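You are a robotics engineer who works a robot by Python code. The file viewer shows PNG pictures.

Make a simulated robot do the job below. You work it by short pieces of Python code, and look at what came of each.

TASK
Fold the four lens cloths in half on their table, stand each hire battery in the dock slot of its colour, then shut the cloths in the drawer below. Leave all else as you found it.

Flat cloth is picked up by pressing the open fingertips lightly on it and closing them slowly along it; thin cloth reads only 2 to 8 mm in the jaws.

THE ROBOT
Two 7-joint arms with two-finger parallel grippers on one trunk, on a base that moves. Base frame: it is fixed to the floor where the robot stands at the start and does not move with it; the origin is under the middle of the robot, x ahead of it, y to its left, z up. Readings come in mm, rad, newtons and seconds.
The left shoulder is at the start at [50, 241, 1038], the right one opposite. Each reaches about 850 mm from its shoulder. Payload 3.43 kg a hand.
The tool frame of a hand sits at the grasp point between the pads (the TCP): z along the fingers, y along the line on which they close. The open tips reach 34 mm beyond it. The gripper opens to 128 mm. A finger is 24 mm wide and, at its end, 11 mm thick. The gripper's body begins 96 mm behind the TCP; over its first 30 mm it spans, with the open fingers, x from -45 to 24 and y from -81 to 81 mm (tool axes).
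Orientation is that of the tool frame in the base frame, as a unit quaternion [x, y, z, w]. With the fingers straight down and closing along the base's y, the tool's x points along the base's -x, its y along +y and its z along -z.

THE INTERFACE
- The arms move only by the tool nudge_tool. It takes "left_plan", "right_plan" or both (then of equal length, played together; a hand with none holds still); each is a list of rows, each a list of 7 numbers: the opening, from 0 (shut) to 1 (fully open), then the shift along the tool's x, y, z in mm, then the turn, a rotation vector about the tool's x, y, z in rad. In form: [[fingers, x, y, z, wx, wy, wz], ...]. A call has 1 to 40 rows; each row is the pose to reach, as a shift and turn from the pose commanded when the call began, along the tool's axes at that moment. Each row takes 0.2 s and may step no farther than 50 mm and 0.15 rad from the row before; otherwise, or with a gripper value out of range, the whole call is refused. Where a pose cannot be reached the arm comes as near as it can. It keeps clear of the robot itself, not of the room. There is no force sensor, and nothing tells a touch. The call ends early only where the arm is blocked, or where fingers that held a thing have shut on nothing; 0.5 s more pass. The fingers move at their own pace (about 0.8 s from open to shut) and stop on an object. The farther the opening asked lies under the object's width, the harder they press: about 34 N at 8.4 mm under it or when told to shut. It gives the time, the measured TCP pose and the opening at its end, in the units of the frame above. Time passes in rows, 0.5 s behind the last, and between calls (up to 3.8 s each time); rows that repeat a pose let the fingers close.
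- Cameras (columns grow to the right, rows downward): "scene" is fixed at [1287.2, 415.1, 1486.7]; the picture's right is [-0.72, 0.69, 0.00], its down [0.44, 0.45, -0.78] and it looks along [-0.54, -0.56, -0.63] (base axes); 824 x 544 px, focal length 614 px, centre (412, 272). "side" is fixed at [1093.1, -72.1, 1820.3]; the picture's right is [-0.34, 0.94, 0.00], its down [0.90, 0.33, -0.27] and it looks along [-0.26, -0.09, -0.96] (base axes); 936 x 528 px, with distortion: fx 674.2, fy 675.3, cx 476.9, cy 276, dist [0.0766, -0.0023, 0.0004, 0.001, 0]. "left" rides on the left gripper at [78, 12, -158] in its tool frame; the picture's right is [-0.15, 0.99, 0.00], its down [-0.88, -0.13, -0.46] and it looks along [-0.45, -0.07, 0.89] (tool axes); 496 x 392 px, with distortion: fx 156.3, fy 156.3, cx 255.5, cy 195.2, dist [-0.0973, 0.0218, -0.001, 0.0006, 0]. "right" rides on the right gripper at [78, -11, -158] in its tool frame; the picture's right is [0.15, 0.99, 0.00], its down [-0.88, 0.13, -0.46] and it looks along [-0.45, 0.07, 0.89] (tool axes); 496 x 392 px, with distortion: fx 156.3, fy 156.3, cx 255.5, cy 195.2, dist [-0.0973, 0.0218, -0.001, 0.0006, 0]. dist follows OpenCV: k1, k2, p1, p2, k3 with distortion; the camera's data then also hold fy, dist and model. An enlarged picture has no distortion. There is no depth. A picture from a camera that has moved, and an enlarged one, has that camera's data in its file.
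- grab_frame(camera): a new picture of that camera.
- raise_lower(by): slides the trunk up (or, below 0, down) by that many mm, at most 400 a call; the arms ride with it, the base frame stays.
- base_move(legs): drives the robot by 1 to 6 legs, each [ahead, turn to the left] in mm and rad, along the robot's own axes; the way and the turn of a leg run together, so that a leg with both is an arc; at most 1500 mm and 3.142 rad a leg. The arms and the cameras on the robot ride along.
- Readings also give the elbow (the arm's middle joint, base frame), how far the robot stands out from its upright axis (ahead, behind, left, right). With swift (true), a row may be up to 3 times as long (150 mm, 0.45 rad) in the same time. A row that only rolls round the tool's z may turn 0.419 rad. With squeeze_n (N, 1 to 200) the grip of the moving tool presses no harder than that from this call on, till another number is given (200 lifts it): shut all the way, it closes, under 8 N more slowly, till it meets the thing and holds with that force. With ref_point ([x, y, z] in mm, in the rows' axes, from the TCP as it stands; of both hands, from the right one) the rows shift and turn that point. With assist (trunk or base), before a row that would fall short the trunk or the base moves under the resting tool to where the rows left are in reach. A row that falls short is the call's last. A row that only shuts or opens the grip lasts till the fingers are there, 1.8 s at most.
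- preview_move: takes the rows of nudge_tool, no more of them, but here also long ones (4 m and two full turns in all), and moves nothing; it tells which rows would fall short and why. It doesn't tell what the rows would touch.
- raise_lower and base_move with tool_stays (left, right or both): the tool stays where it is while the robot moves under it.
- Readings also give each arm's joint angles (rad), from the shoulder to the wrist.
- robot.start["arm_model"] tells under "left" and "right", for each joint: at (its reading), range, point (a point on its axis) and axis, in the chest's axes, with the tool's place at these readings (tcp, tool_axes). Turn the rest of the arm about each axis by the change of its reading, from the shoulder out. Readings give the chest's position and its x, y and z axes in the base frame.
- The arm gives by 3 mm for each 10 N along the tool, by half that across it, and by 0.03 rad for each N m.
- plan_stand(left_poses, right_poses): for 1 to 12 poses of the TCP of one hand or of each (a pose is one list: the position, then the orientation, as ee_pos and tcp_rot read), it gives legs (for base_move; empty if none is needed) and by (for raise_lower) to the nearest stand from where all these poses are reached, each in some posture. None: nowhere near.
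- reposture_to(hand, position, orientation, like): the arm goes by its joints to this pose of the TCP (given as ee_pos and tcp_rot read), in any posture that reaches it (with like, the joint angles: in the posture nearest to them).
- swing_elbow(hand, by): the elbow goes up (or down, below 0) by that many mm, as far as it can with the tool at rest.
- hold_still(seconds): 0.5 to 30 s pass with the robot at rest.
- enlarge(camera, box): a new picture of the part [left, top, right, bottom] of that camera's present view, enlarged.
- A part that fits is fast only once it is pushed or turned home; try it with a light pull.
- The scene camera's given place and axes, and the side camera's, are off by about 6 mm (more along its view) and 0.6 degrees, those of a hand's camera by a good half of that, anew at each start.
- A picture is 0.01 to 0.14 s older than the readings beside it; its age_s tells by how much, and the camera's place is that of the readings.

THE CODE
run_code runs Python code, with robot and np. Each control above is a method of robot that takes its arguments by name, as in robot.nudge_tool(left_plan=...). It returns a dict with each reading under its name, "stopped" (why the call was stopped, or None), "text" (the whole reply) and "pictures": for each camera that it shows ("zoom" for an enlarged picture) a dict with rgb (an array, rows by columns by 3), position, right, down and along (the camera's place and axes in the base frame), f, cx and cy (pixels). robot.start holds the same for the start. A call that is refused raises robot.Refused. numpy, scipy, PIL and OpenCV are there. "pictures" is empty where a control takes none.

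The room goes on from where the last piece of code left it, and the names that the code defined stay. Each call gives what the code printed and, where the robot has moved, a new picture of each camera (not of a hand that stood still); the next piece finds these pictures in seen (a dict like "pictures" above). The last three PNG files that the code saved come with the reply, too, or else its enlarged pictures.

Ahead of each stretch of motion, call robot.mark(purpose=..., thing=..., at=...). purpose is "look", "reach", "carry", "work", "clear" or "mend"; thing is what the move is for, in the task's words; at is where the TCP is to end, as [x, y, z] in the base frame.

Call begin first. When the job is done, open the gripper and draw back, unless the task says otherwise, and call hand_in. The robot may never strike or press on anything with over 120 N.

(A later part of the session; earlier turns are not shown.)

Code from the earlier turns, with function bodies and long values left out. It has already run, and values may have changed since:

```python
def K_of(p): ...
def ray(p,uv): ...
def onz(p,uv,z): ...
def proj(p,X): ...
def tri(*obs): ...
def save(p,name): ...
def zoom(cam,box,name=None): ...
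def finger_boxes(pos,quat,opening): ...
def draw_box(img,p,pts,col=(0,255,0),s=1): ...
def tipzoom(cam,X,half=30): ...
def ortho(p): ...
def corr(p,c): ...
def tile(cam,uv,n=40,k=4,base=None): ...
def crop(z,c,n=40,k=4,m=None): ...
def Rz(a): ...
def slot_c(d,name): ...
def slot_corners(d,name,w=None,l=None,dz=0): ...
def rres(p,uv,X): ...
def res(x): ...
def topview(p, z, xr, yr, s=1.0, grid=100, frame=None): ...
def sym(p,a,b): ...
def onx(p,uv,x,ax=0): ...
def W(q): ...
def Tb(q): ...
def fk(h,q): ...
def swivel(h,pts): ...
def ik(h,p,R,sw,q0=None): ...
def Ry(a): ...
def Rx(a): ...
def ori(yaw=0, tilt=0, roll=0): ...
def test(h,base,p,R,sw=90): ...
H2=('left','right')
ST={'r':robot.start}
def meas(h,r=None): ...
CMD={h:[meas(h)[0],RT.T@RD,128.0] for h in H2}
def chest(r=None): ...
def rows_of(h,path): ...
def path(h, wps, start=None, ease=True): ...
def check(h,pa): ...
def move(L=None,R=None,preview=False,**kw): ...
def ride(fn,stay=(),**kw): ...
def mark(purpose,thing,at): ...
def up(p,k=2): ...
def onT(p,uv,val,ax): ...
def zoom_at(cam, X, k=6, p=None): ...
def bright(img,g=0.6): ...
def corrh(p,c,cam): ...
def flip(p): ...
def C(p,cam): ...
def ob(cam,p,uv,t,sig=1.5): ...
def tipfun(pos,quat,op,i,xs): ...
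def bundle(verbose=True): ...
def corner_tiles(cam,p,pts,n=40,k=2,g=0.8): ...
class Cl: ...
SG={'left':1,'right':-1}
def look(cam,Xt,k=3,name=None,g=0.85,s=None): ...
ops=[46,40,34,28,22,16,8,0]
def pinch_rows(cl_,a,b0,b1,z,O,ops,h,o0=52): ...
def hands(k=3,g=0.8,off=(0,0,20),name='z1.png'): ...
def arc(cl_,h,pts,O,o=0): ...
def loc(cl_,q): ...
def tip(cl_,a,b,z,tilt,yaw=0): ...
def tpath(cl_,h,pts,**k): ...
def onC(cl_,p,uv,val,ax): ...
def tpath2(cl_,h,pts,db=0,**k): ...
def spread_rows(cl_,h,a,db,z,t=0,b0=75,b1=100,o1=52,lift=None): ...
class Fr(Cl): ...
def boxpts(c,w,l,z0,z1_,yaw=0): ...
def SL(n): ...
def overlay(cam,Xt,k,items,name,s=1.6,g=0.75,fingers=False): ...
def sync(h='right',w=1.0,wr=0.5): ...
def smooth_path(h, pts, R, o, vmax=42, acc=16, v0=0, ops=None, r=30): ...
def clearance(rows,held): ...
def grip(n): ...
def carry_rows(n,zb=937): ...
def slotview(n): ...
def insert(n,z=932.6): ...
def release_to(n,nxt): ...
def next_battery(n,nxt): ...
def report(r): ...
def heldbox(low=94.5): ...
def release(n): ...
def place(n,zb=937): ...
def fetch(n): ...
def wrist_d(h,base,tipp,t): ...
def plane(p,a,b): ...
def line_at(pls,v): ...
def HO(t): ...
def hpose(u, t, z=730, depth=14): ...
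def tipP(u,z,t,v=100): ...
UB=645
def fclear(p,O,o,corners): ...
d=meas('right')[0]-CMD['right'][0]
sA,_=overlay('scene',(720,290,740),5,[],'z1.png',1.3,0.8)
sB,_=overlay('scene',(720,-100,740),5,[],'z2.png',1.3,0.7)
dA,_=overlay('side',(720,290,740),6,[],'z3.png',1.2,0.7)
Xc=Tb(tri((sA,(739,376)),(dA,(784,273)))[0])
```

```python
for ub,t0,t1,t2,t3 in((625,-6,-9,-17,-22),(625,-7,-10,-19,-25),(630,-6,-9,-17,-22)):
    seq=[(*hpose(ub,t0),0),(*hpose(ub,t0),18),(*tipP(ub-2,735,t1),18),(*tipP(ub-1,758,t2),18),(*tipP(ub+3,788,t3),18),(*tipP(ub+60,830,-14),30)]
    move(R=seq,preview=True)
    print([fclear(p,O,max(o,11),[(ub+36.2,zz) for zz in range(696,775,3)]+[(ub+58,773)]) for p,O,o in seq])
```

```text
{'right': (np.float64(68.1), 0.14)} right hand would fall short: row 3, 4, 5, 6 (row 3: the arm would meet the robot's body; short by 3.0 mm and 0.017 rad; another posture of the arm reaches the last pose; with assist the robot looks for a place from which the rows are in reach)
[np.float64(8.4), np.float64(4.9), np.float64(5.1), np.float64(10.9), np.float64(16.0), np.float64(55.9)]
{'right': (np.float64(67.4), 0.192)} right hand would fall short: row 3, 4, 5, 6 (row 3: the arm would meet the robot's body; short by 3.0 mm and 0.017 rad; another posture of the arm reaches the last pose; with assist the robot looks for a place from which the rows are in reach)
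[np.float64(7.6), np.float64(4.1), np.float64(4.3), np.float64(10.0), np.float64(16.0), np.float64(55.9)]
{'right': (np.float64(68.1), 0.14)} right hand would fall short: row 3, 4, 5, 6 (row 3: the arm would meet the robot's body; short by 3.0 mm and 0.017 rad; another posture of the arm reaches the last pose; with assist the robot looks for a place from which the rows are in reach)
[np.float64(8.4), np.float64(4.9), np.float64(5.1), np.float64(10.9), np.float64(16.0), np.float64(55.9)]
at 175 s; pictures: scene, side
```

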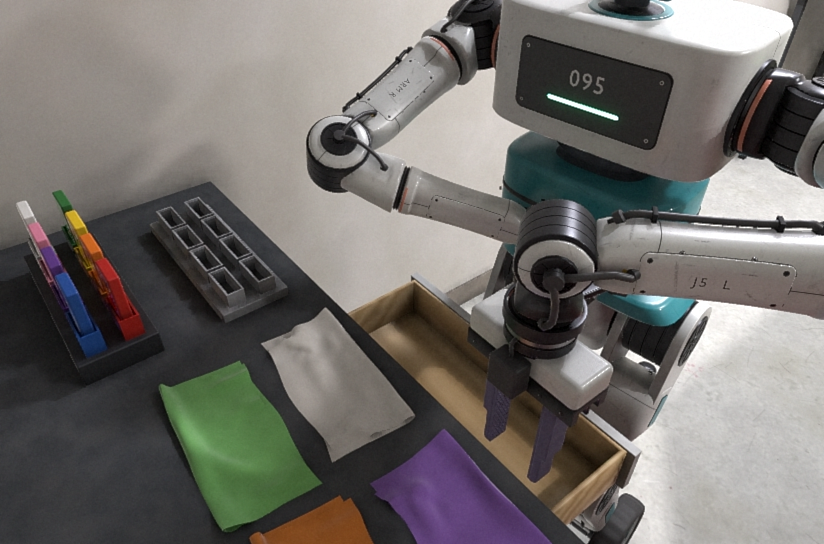

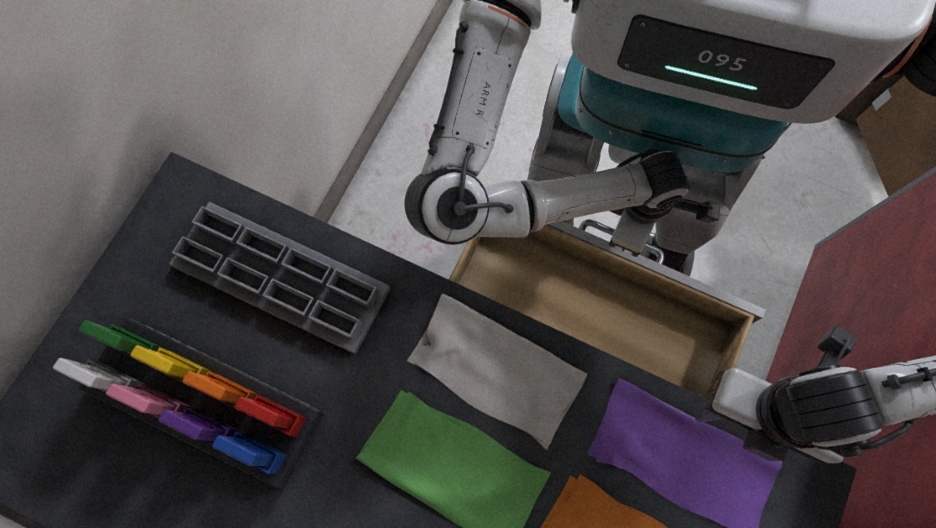

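```python
def pv(**k):
    P={h:pa for h,pa in k.items()}; t=robot.preview_move(**{h+'_plan':rows_of(h,pa) for h,pa in P.items()})['text']; return t[:230]
for ub,t0,t1,t2,t3 in((645,-3,-7,-15,-18),(638,-5,-9,-17,-22),(630,-7,-12,-20,-25),(625,-8,-13,-21,-26)):
    seq=[(*hpose(ub,t0),0),(*hpose(ub,t0),18),(*tipP(ub-2,735,t1),18),(*tipP(ub-1,758,t2),18),(*tipP(ub+3,788,t3),18),(*tipP(ub+60,830,-14),30)]
    print(ub,pv(right=seq))
    print([fclear(p,O,max(o,11),[(ub+36.2,zz) for zz in range(696,775,3)]+[(ub+58,773)]) for p,O,o in seq])
print(ST['r']['right_joint angles'])
```

```text
645 every row is in reach
[np.float64(10.8), np.float64(7.3), np.float64(6.7), np.float64(11.8), np.float64(16.2), np.float64(55.9)]
638 every row is in reach
[np.float64(9.2), np.float64(5.7), np.float64(5.1), np.float64(10.9), np.float64(16.0), np.float64(55.9)]
630 every row is in reach
[np.float64(7.6), np.float64(4.1), np.float64(2.8), np.float64(9.5), np.float64(16.0), np.float64(55.9)]
625 right hand would fall short: row 3 (row 3: the arm would meet the robot's body; short by 5.0 mm and 0.017 rad; another posture of the arm reaches the last pose; with assist the robot looks for a place from which the rows are in re
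[np.float64(6.7), np.float64(3.2), np.float64(1.9), np.float64(9.0), np.float64(16.0), np.float64(55.9)]
[1.269, 0.08, -2.047, 2.103, -2.07, 1.292, 0.73]
at 175 s; pictures: scene, side
```

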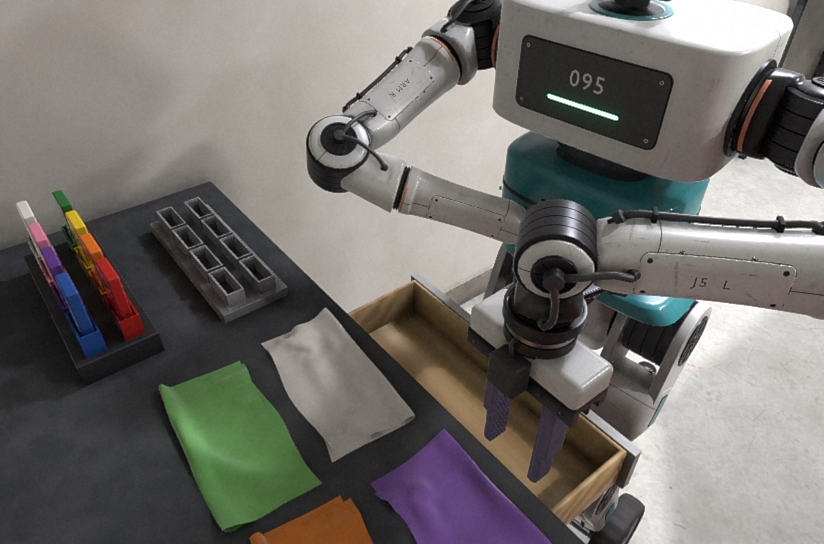

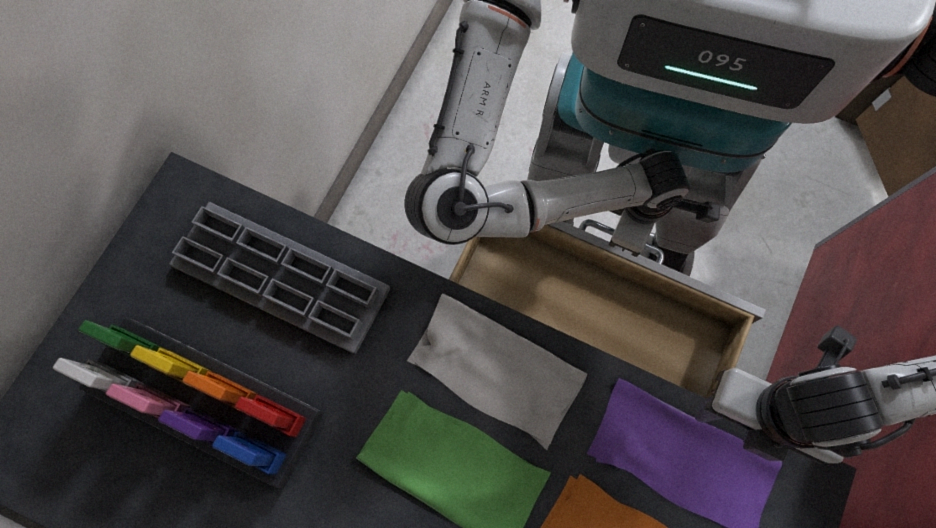

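```python
ub=632
mark('work','drawer',hpose(ub,-6.5)[0])
r=move(R=[(*hpose(641,-4),0),(*hpose(635,-5.6),0),(*hpose(ub,-6.5),0)])
WF=Fr(890.5,2.6,-4.3); Ow=ori(WF.yaw)
sync('left',1,.3)
out=[(*hpose(ub,-6.5),18),(*tipP(ub-2.5,725,-8.5),18),(*tipP(ub-2.5,738,-12),18),(*tipP(ub-1,758,-19),18),(*tipP(ub+3,788,-24),18)]
rest=path('right',[(3,*tipP(ub+70,835,-12),30),(5,(800,5,890),ori(-52),45),(7,WF(12,-91,868),Ow,52)],start=out[-1])
pR=out+rest; n=len(pR)
pL=path('left',[(n-10,None,None,52),(10,WF(12,91,868),Ow,52)])
print(check('right',pR),check('left',pL),pv(left=pL,right=pR))
```

```text
L [905.3 301.6 954.4] d [-0.8  0.2  0.1] rot [7. 4. 3.] open 52.2 elbow [ 703.  525. 1205.] t 175.5
R [633.8 101.6 750.7] d [-0.4  1.6  0.8] rot [-11.   3.  -5.] open 11.6 elbow [ 837. -127. 1065.] t 175.5
chest [ 461.4   70.8 1170.8] hd 8.54 out [520.0, 280.0, 480.0, 320.0]
(np.float64(33.2), 0.178) (np.float64(33.5), 0.011) every row is in reach
at 176 s; pictures: scene, right, side
```

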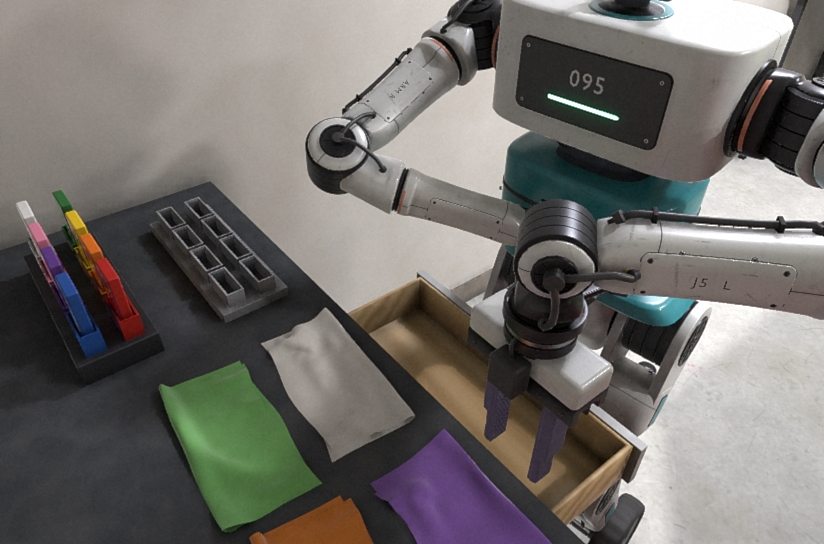

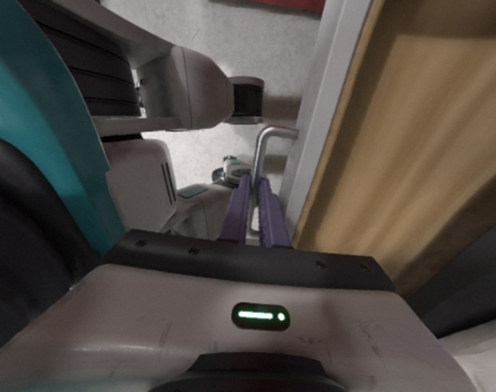

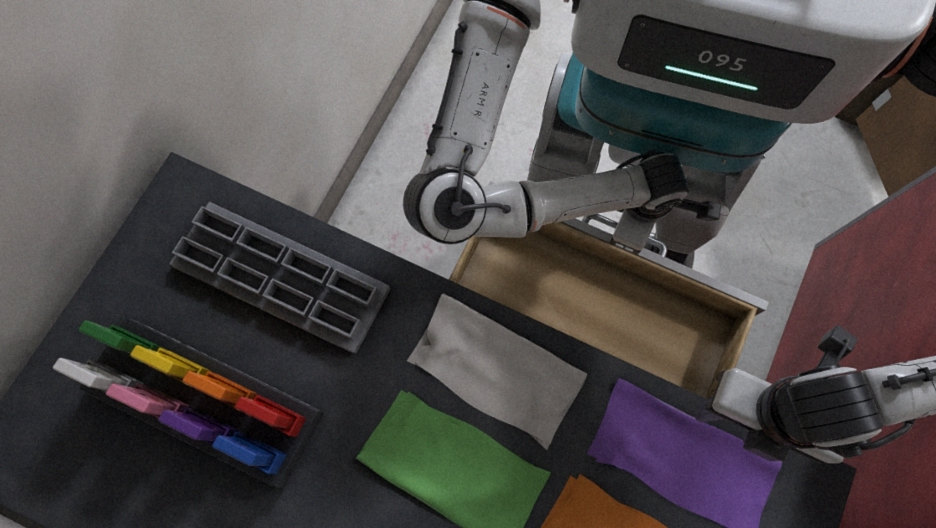

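```python
mark('clear','drawer handle',out[-1][0])
r=move(R=out[:1])
rest=path('right',[(3,*tipP(ub+70,835,-12),30),(7,(805,0,885),ori(-50),45),(8,WF(12,-91,868),Ow,52)],start=out[-1])
pR=out[1:]+rest; n=len(pR)
pL=path('left',[(n-10,None,None,52),(10,WF(12,91,868),Ow,52)])
print(check('right',pR),pv(left=pL,right=pR))
mark('reach','white lens cloth',WF(12,-91,834.6))
r=move(pL,pR)
hz=hands(2,0.8,(8,0,60))
```

```text
L [905.1 301.3 954.6] d [-0.2 -0.3  0.2] rot [5. 2. 2.] open 52.2 elbow [ 703.  524. 1205.] t 176.5
R [633.8  99.7 749.9] d [-0.4 -0.3  0. ] rot [ 4.  1. -6.] open 17.7 elbow [ 837. -130. 1065.] t 176.5
chest [ 461.4   70.4 1170.8] hd 8.54 out [520.0, 280.0, 480.0, 320.0]
(np.float64(34.0), 0.135) every row is in reach
L [908.5  91.6 868.8] d [-0.8 -0.9  0.8] rot [ 4. -2.  1.] open 52.2 elbow [ 782.  360. 1158.] t 181.4
R [896.4 -88.4 868.2] d [0.7 0.6 0.2] rot [ 3.  6. -7.] open 52.8 elbow [ 787. -357. 1177.] t 181.4
chest [ 461.4   70.5 1169.2] hd 8.54 out [490.0, 280.0, 300.0, 540.0]
at 181 s; pictures: scene, right, left, side, z1.png
```

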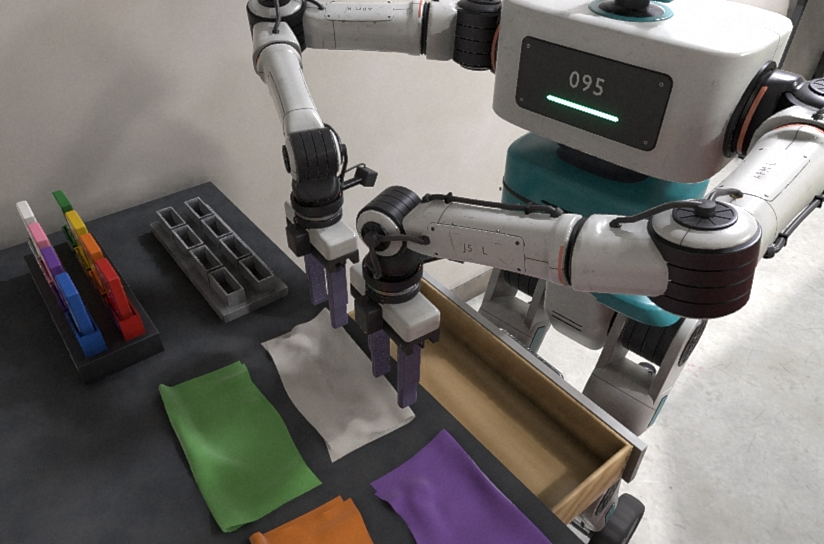

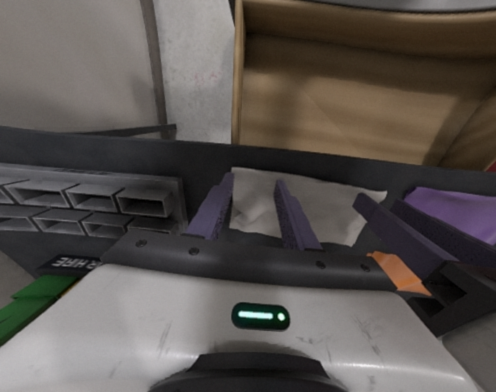

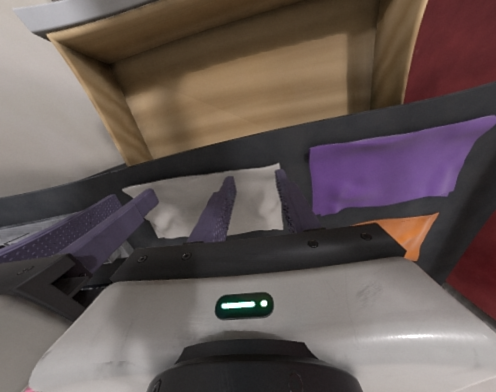

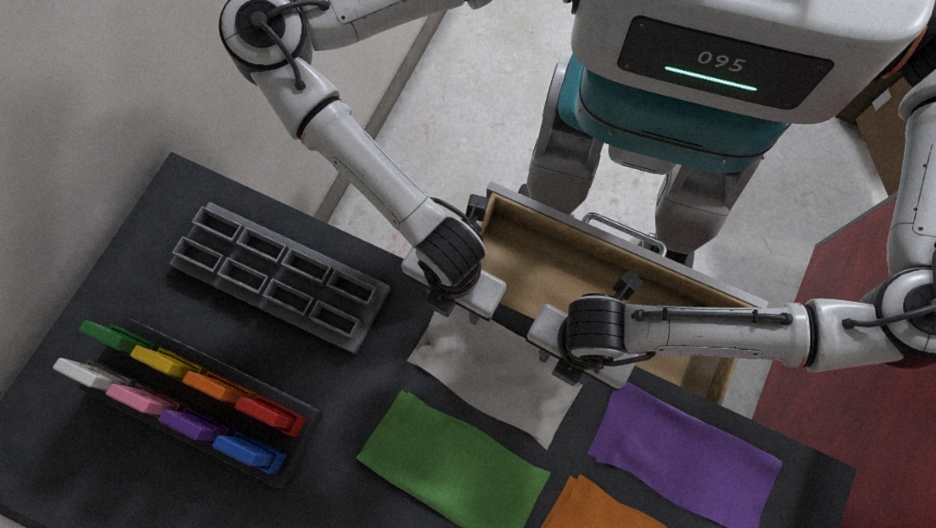

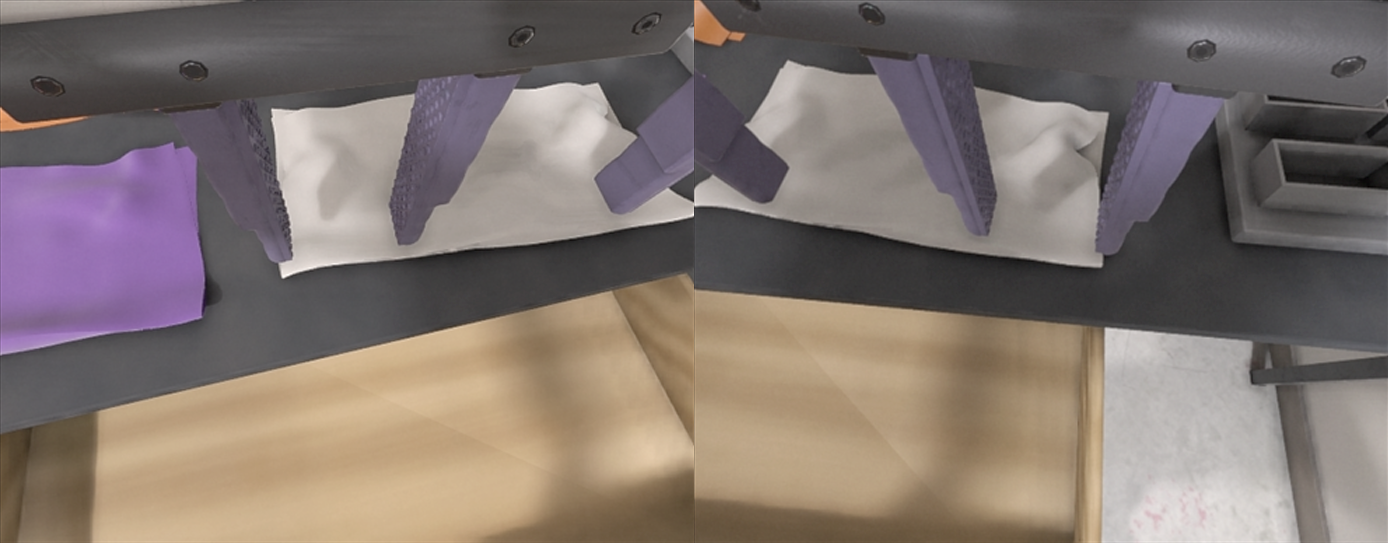

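```python
Lh=C(flip(zoom('left',[20,0,260,190])),'left'); save(bright(up(Lh,2)['rgb'],.7),'z2.png'); Lh=up(Lh,2)
sB,_=overlay('scene',(710,-100,740),5,[],'z3.png',1.3,0.7)
D_=Fr(0,101,0)
chk={h:[(WF(12,SG[h]*78,835),Ow,0)]+[(*tip(D_,a,SG[h]*78,zq,0),0) for a,zq in((860,915),(815,880),(822,800),(720,712),(720,708))]+[(*tip(D_,720,SG[h]*100,708,0),52),(*tip(D_,725,SG[h]*100,790,0),52)] for h in H2}
print(pv(**chk))
pl={h:path(h,[(3,WF(12,SG[h]*91,834.4),Ow,52)]) for h in H2}
r=move(pl['left'],pl['right'])
mark('carry','white lens cloth',tip(D_,720,78,710,0)[0])
pl={h:pinch_rows(WF,12,91,78,834.4,Ow,ops,h) for h in H2}
for h in H2: pl[h].append(pl[h][-1])
r=move(pl['left'],pl['right'])
hz=hands(2.5,0.8,(0,0,34))
```

```text
every row is in reach
L [907.8  91.9 835.9] d [-1.5 -0.5  1.5] rot [ 4. -2.  1.] open 52.2 elbow [ 781.  357. 1140.] t 182.6
R [895.8 -87.9 835.6] d [0.2 1.2 1.2] rot [ 2.  4. -5.] open 49.9 elbow [ 791. -353. 1167.] t 182.6
chest [ 461.1   70.5 1170.3] hd 8.54 out [490.0, 280.0, 300.0, 540.0]
L [907.4  79.2 836. ] d [-0.9 -0.3  1.6] rot [-2.  2.  1.] open 8.1 elbow [ 783.  344. 1138.] t 189.7
R [896.9 -75.7 836.2] d [0.3 0.4 1.8] rot [ 6. -3. -5.] open 7.5 elbow [ 799. -342. 1166.] t 189.7
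chest [ 460.9   70.5 1170.2] hd 8.54 out [490.0, 280.0, 290.0, 520.0]
at 190 s; pictures: scene, right, left, side, z2.png, z3.png, z1.png
```

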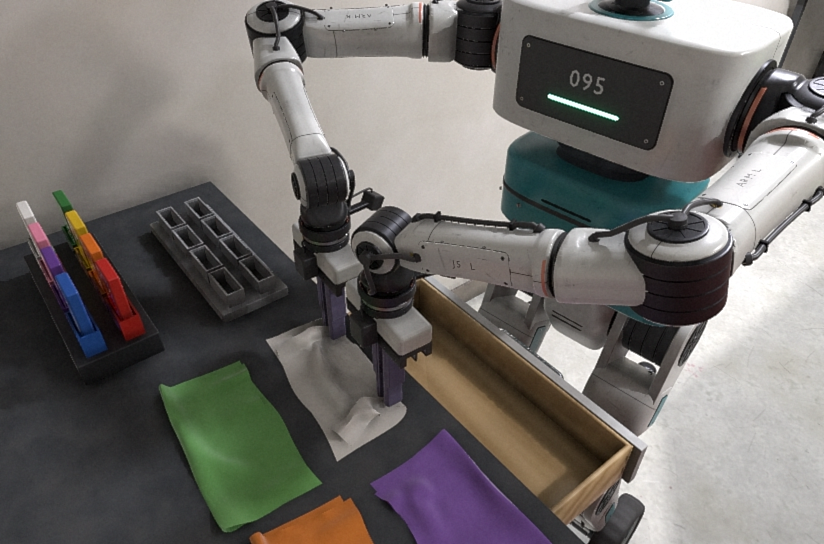

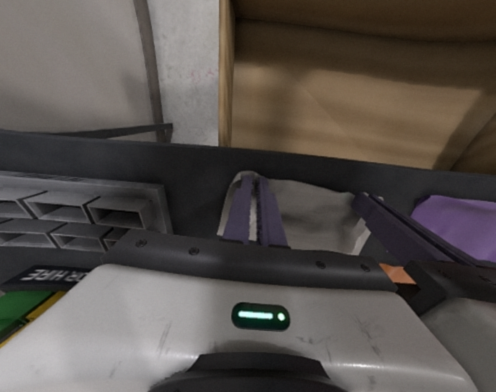

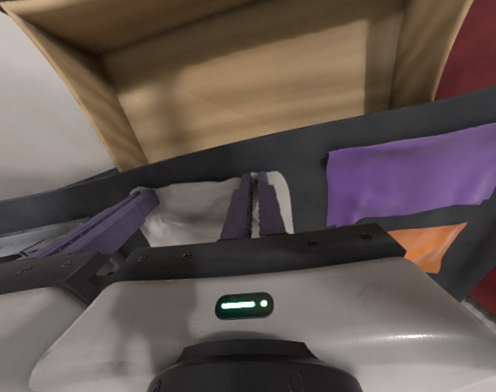

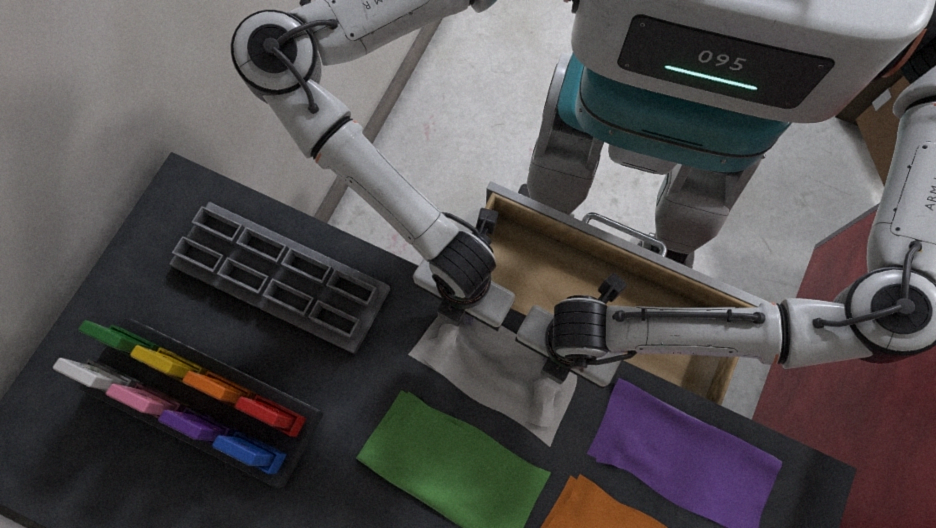

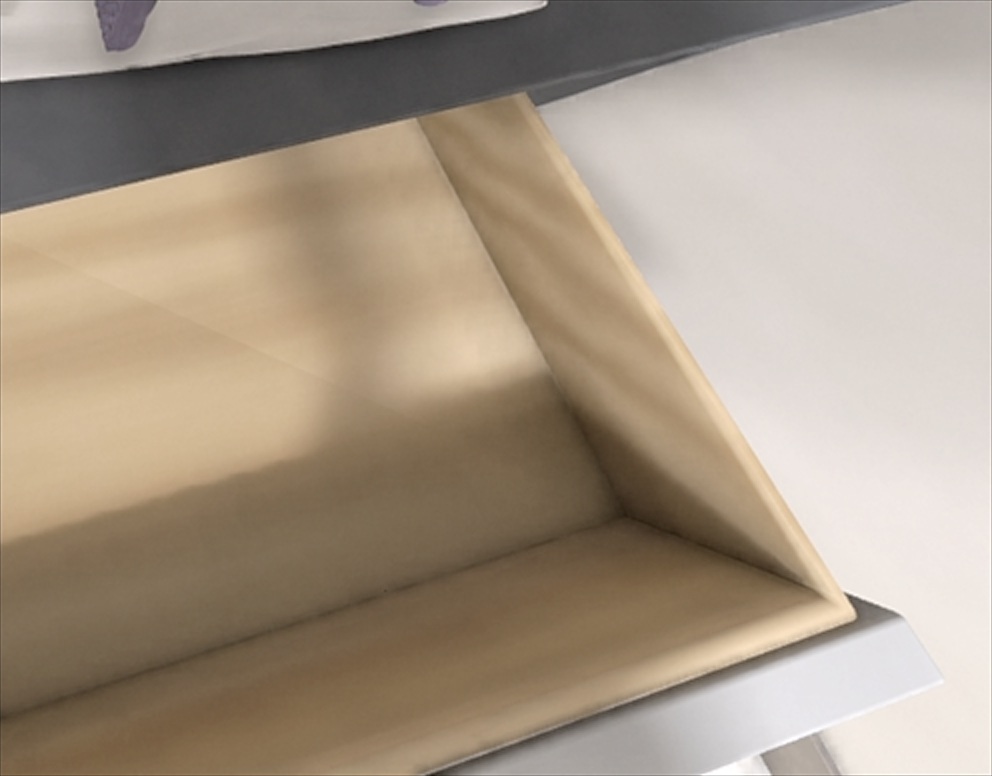

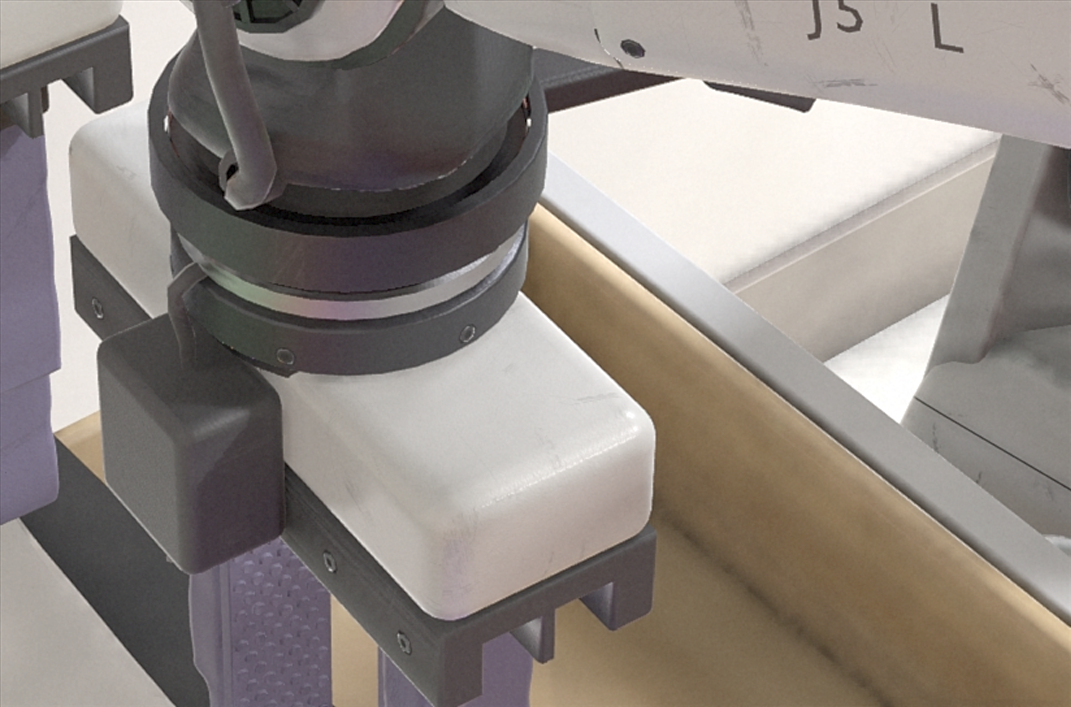

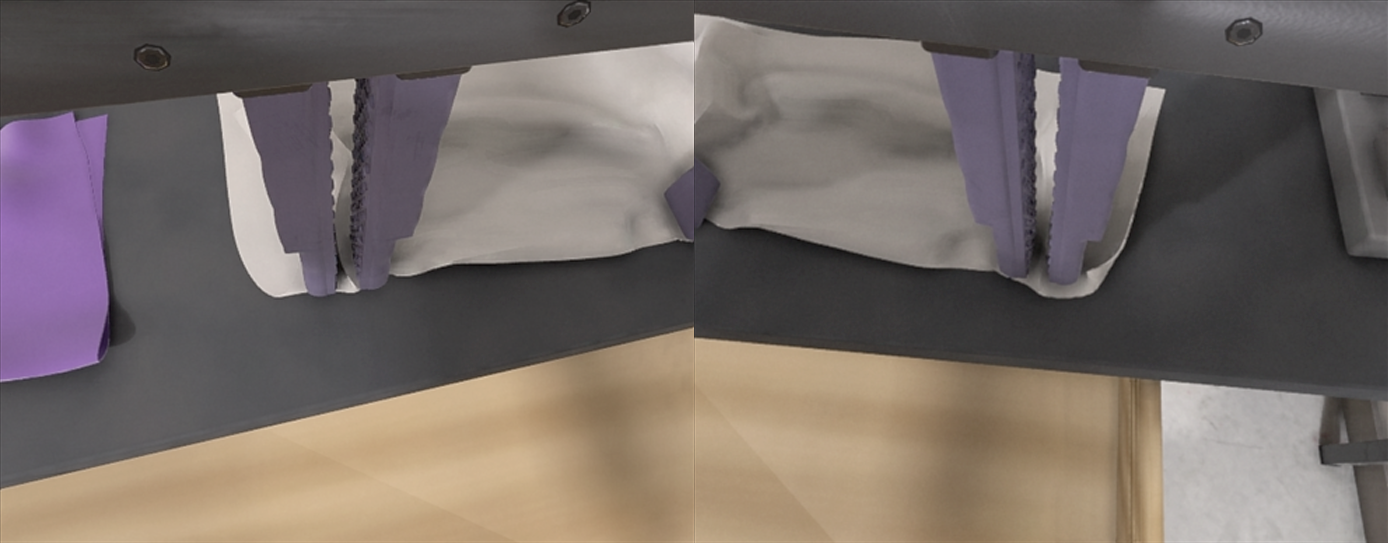

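```python
print('top corner',onT(Lh,[(832,600)],773,2),'floor',onT(Lh,[(625,517),(417,120),(520,312)],-121,1),onT(Lh,[(625,517),(5,716)],691.5,0))
pl={}
for h in H2:
    pl[h]=path(h,[(3,*tip(WF,8,SG[h]*78,860,0),0),(3,*tip(Fr(0,35,-3),880,SG[h]*78,928,0),0),(5,*tip(D_,818,SG[h]*78,915,0),0)])
r=move(pl['left'],pl['right'])
z=look('scene',D_(830,20,860),3,'z2.png'); hz=hands(2,0.8,(0,0,60))
```

```text
top corner [ 687.9 -122.6  773. ] floor [[ 688.9 -121.   704.9]
 [ 860.7 -121.   708. ]
 [ 766.2 -121.   707.8]] [[ 691.5 -116.9  710.6]
 [ 691.5  147.   708.8]]
STOPPED: stopped in row 5 (right hand): the held thing left the tool; the commanded pose is now the measured one
L [897.9  75.7 923.2] d [  79.9 -103.3  -25.8] rot [ 0.  4. 78.] open 1.7 elbow [ 783.  352. 1185.] t 191.2
R [888.5 -78.9 922.3] d [  70.5 -101.9  -26.7] rot [-2.  4. 68.] open 0.0 elbow [ 785. -358. 1200.] t 191.2
chest [ 461.4   70.4 1170.1] hd 8.54 out [480.0, 280.0, 300.0, 540.0]
at 192 s; pictures: scene, right, left, side, z2.png, z1.png
```

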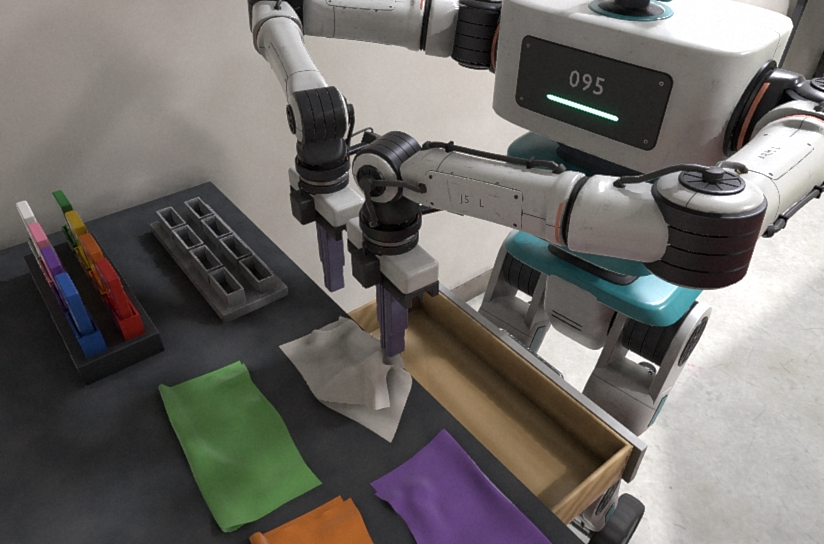

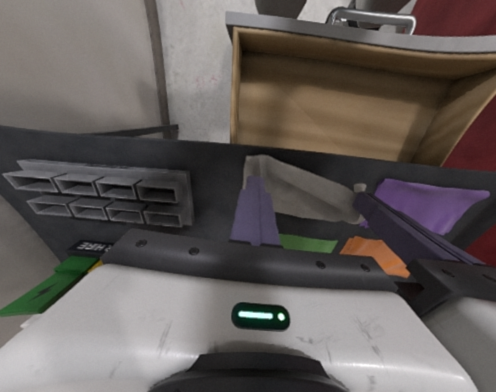

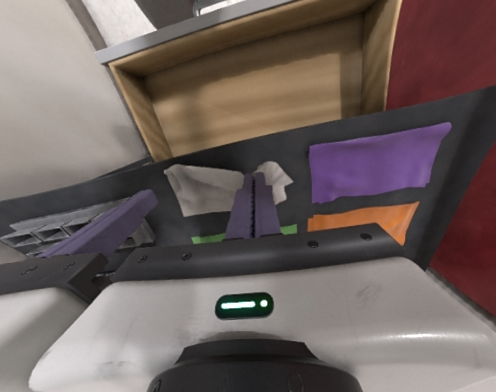

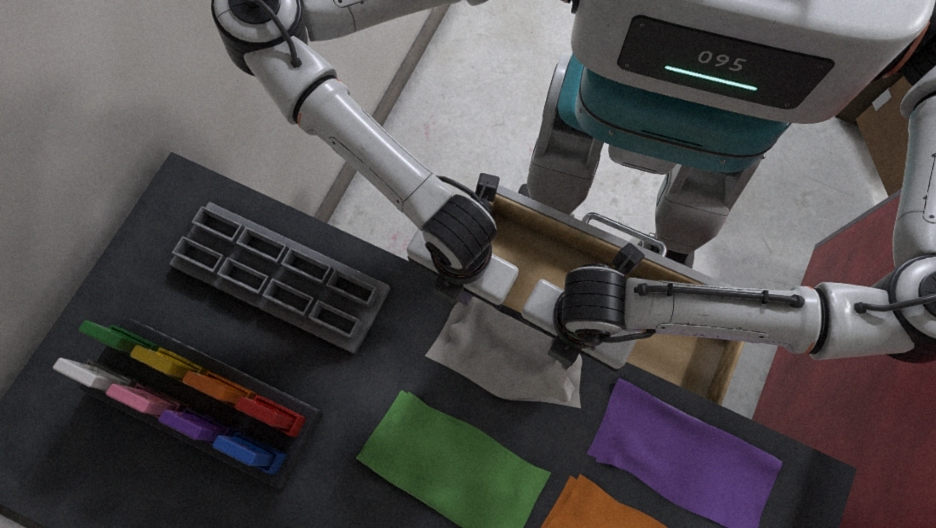

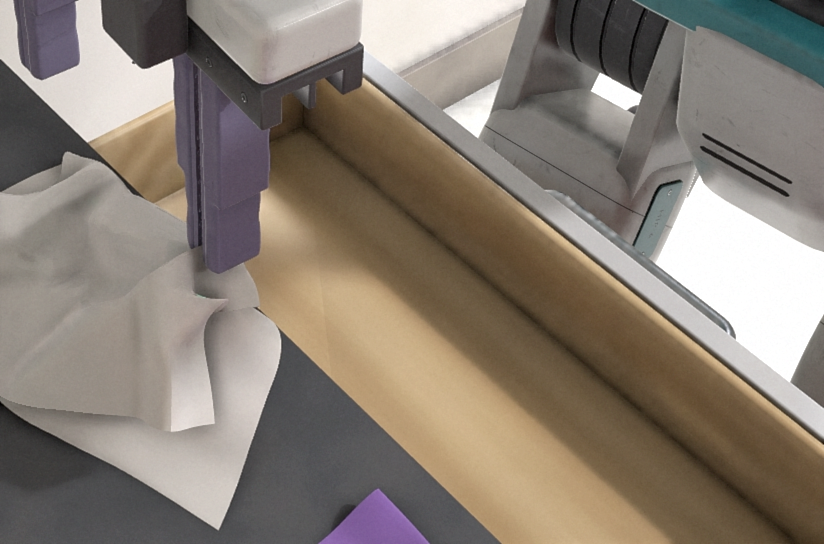

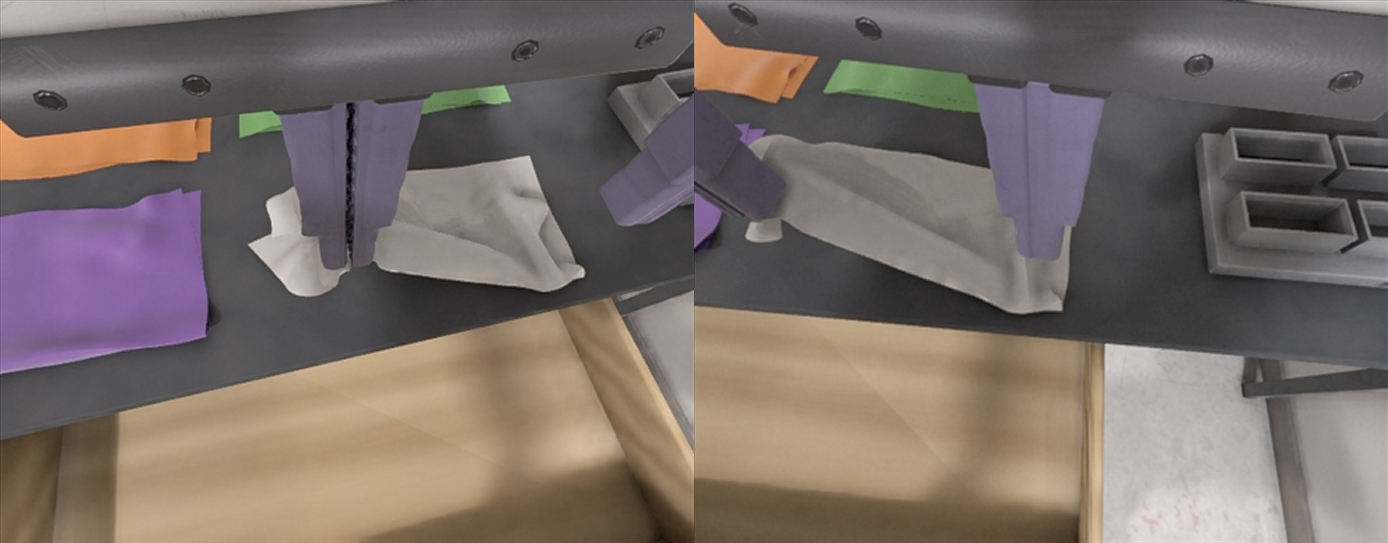

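```python
for h in H2: sync(h,1,1)
zl_,_=overlay('left',(915,-50,805),4,[],'z1.png',2,0.8)
zr_,_=overlay('right',(915,-50,805),3,[],'z2.png',2,0.7)
zs2,_=overlay('scene',(915,0,820),4.2,[],'z3.png',1.4,0.9)
```

```text
at 192 s; pictures: z1.png, z2.png, z3.png
```

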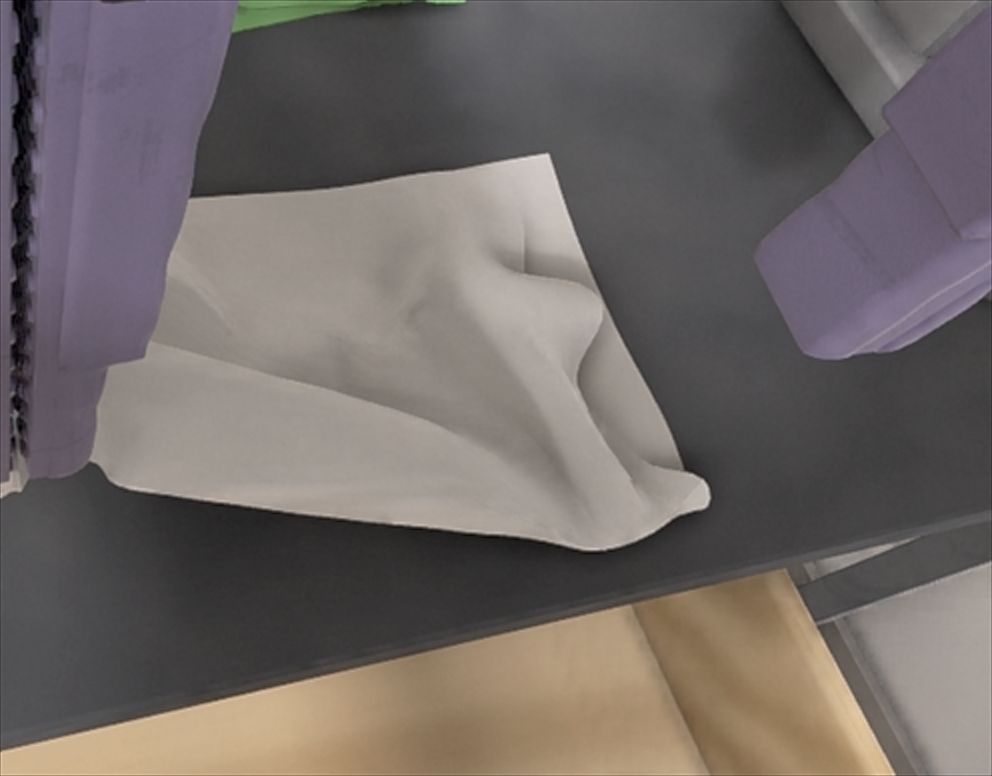

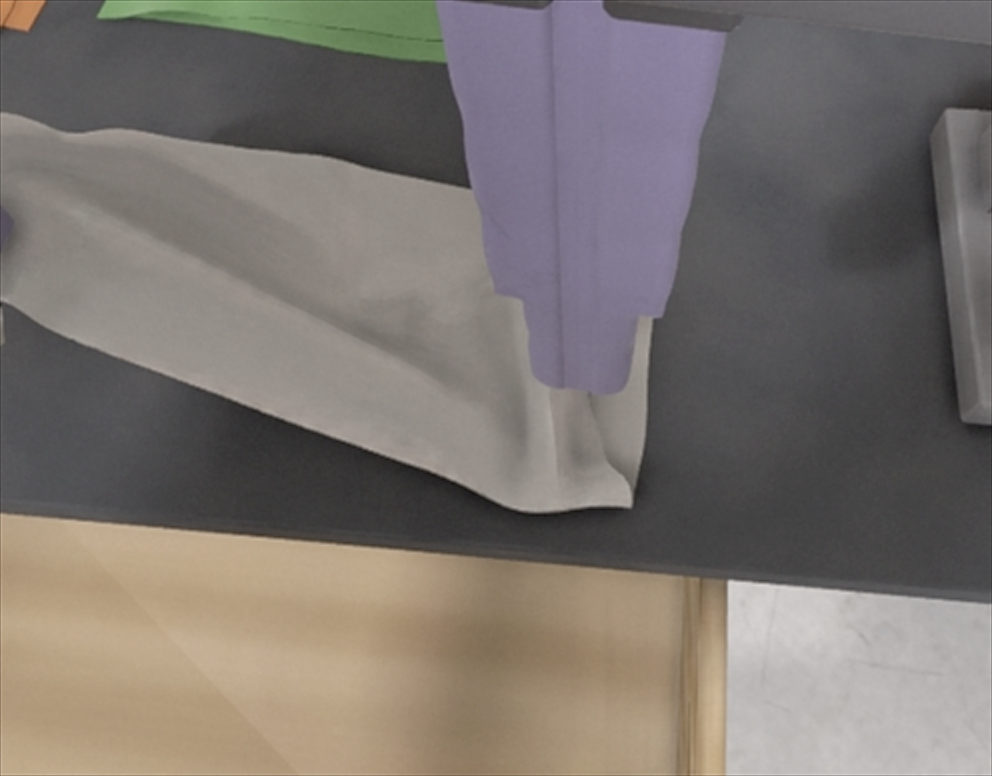

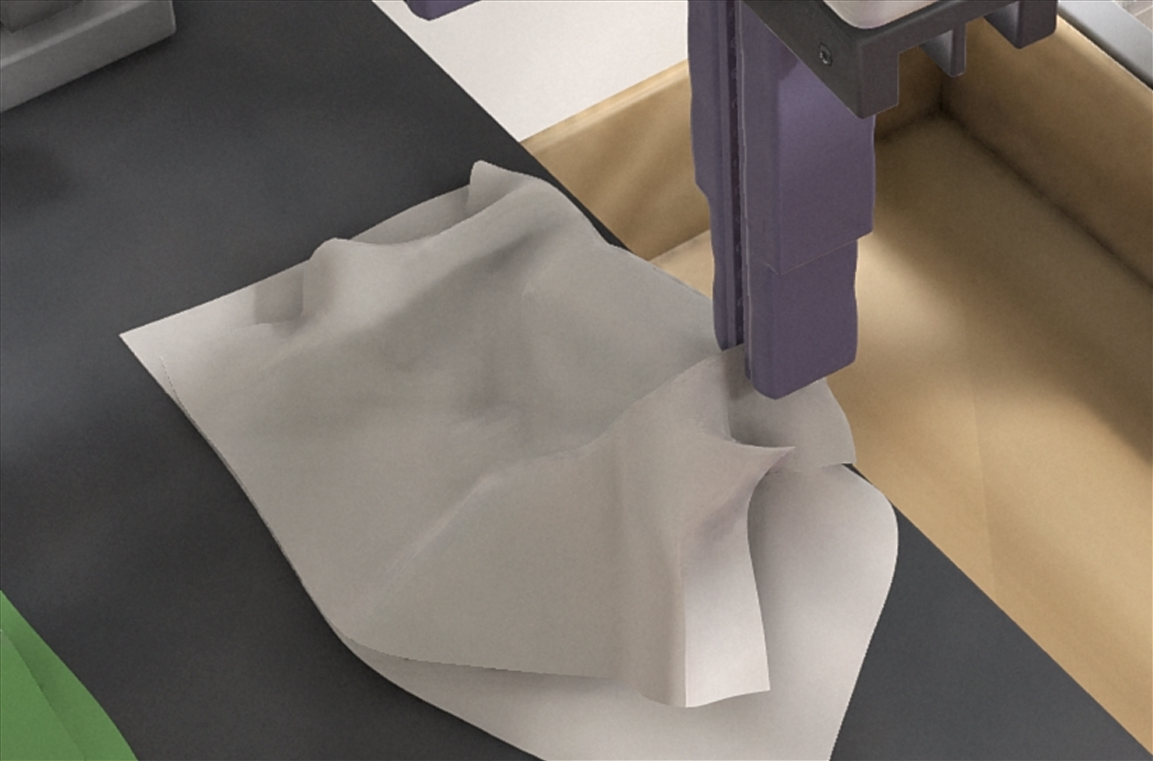

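```python
for nme,o in(('corner',((zl_,(708,493)),(zr_,(629,490)),(zs2,(478,163)))),('corner foot',((zl_,(706,510)),(zr_,(632,507)))),('bulge',((zl_,(595,549)),(zr_,(530,513)))),('free corner',((zl_,(548,154)),(zs2,(119,334)))),('hump',((zl_,(600,305)),(zs2,(328,240))))):
    X,e=tri(*o); print(nme,Tb(X),e)
OE=ori(-90,0)
def E_rows(h,uf,v,z,O,o0=42,sgn=1,grab=26):
    # the finger on the cloth stays 'grab' mm behind the fold; the other sweeps the loop in
    fx=uf+sgn*grab
    return [(np.array([fx-sgn*max(o,3)/2,v,z]),O,o) for o in(o0,36,30,24,18,12,6,0)]
er=E_rows('right',872,-91,835.3,OE)
pR=path('right',[(12,er[0][0]+[0,0,35],OE,42),(3,er[0][0],OE,42)])
pL=path('left',[(8,(899,96,872),None,0),(7,None,None,0)])
print(check('right',pR),pv(left=pL,right=pR)); print(pv(left=pL+[pL[-1]]*7,right=pR+er[1:]))
print(ST['r']['left_joint angles'],ST['r']['right_joint angles'])
```

```text
corner [874.2 -93.9 808.8] [0.7, 0.4, 0.6]
corner foot [870.8 -95.  802.9] [0.0, 0.0]
bulge [867.  -63.9 802.5] [0.6, 0.6]
free corner [ 979.6 -103.7  801.5] [0.3, 0.3]
hump [925.1 -87.3 815.1] [0.5, 0.5]
(np.float64(15.3), 0.186) every row is in reach
every row is in reach
[1.627, 0.031, -1.674, 1.428, 1.644, -1.48, 1.164] [1.737, 0.899, -1.806, 2.044, -1.524, 1.429, -1.794]
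at 192 s; pictures: scene, side
```

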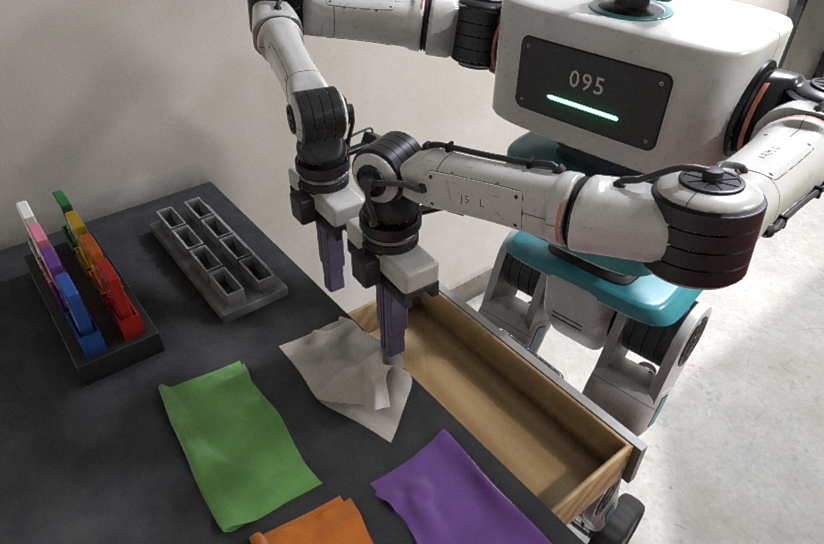

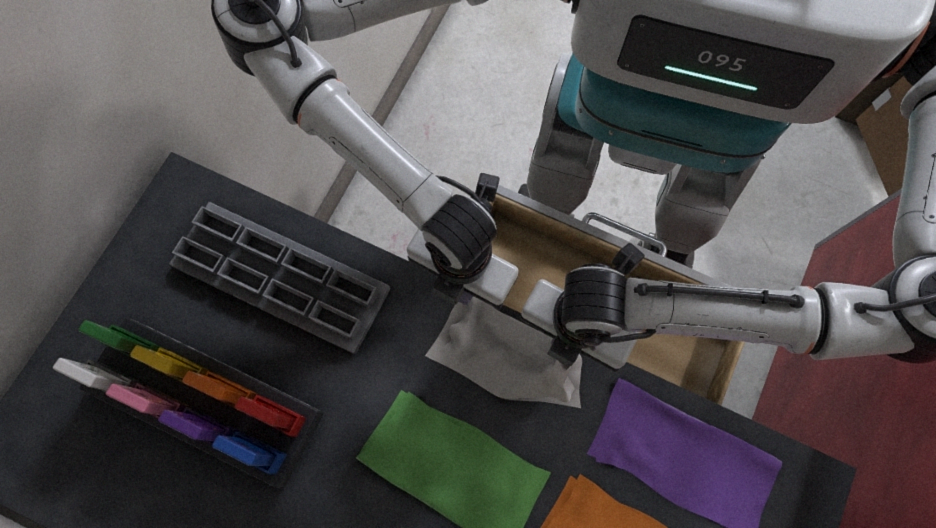

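```python
def E_rows(uf,v,z,O,o0=38,sgn=1,grab=26):
    fx=uf+sgn*grab
    return [(np.array([fx-sgn*max(o,3)/2,v,z]),O,o) for o in(o0,32,26,20,14,7,0)]
er=E_rows(870,-80,835.2,OE)
pR=path('right',[(15,er[0][0]+[0,0,38],OE,38),(3,er[0][0],OE,38)])
pL=path('left',[(9,(899,100,866),None,0),(9,None,None,0)])
print(check('right',pR),pv(left=pL+[pL[-1]]*6,right=pR+er[1:]))
```

```text
(np.float64(17.0), 0.15) every row is in reach
at 192 s; pictures: scene, side
```

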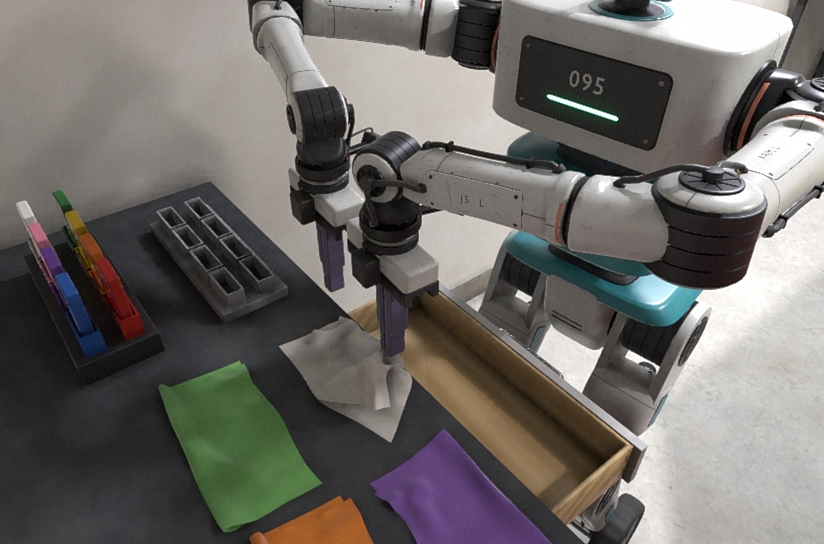

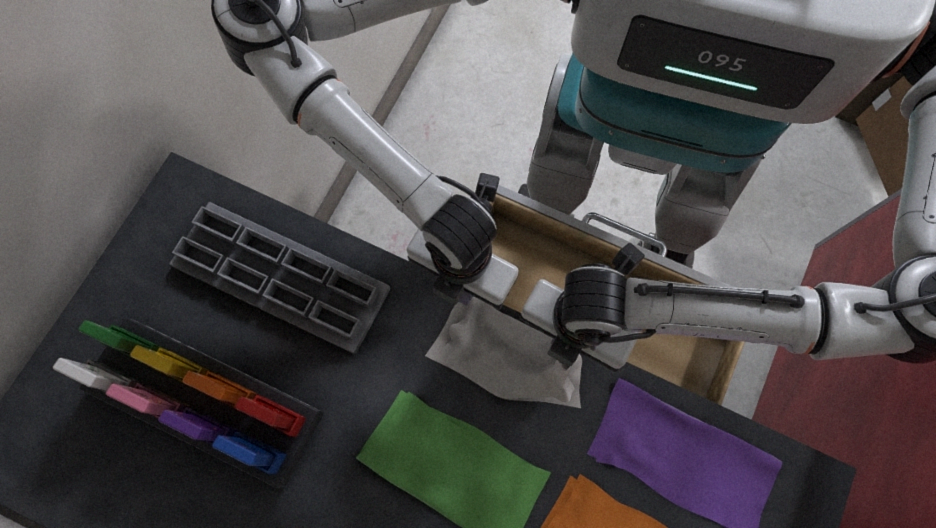

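```python
pR=path('right',[(16,er[0][0]+[0,0,30],OE,38)])
pL=path('left',[(9,(899,100,866),None,0),(7,None,None,0)])
mark('mend','white lens cloth',er[-1][0])
r=move(pL,pR)
zl_,_=overlay('left',(905,-40,805),3,[],'z1.png',2,0.8)
zr_,_=overlay('right',(895,-50,805),2.5,[],'z2.png',2,0.7)
zs2,_=overlay('scene',(915,10,820),3.6,[],'z3.png',1.4,0.9)
```

```text
L [899.2  99.9 866.1] d [ 0.2 -0.1  0.1] rot [-0. -2.  0.] open 1.7 elbow [ 781.  371. 1154.] t 195.3
R [876.9 -79.4 865.6] d [-0.1  0.6  0.4] rot [-2. -4.  2.] open 36.0 elbow [ 787. -356. 1173.] t 195.3
chest [ 461.4   70.4 1168.8] hd 8.54 out [480.0, 280.0, 310.0, 540.0]
at 195 s; pictures: scene, right, left, side, z1.png, z2.png, z3.png
```

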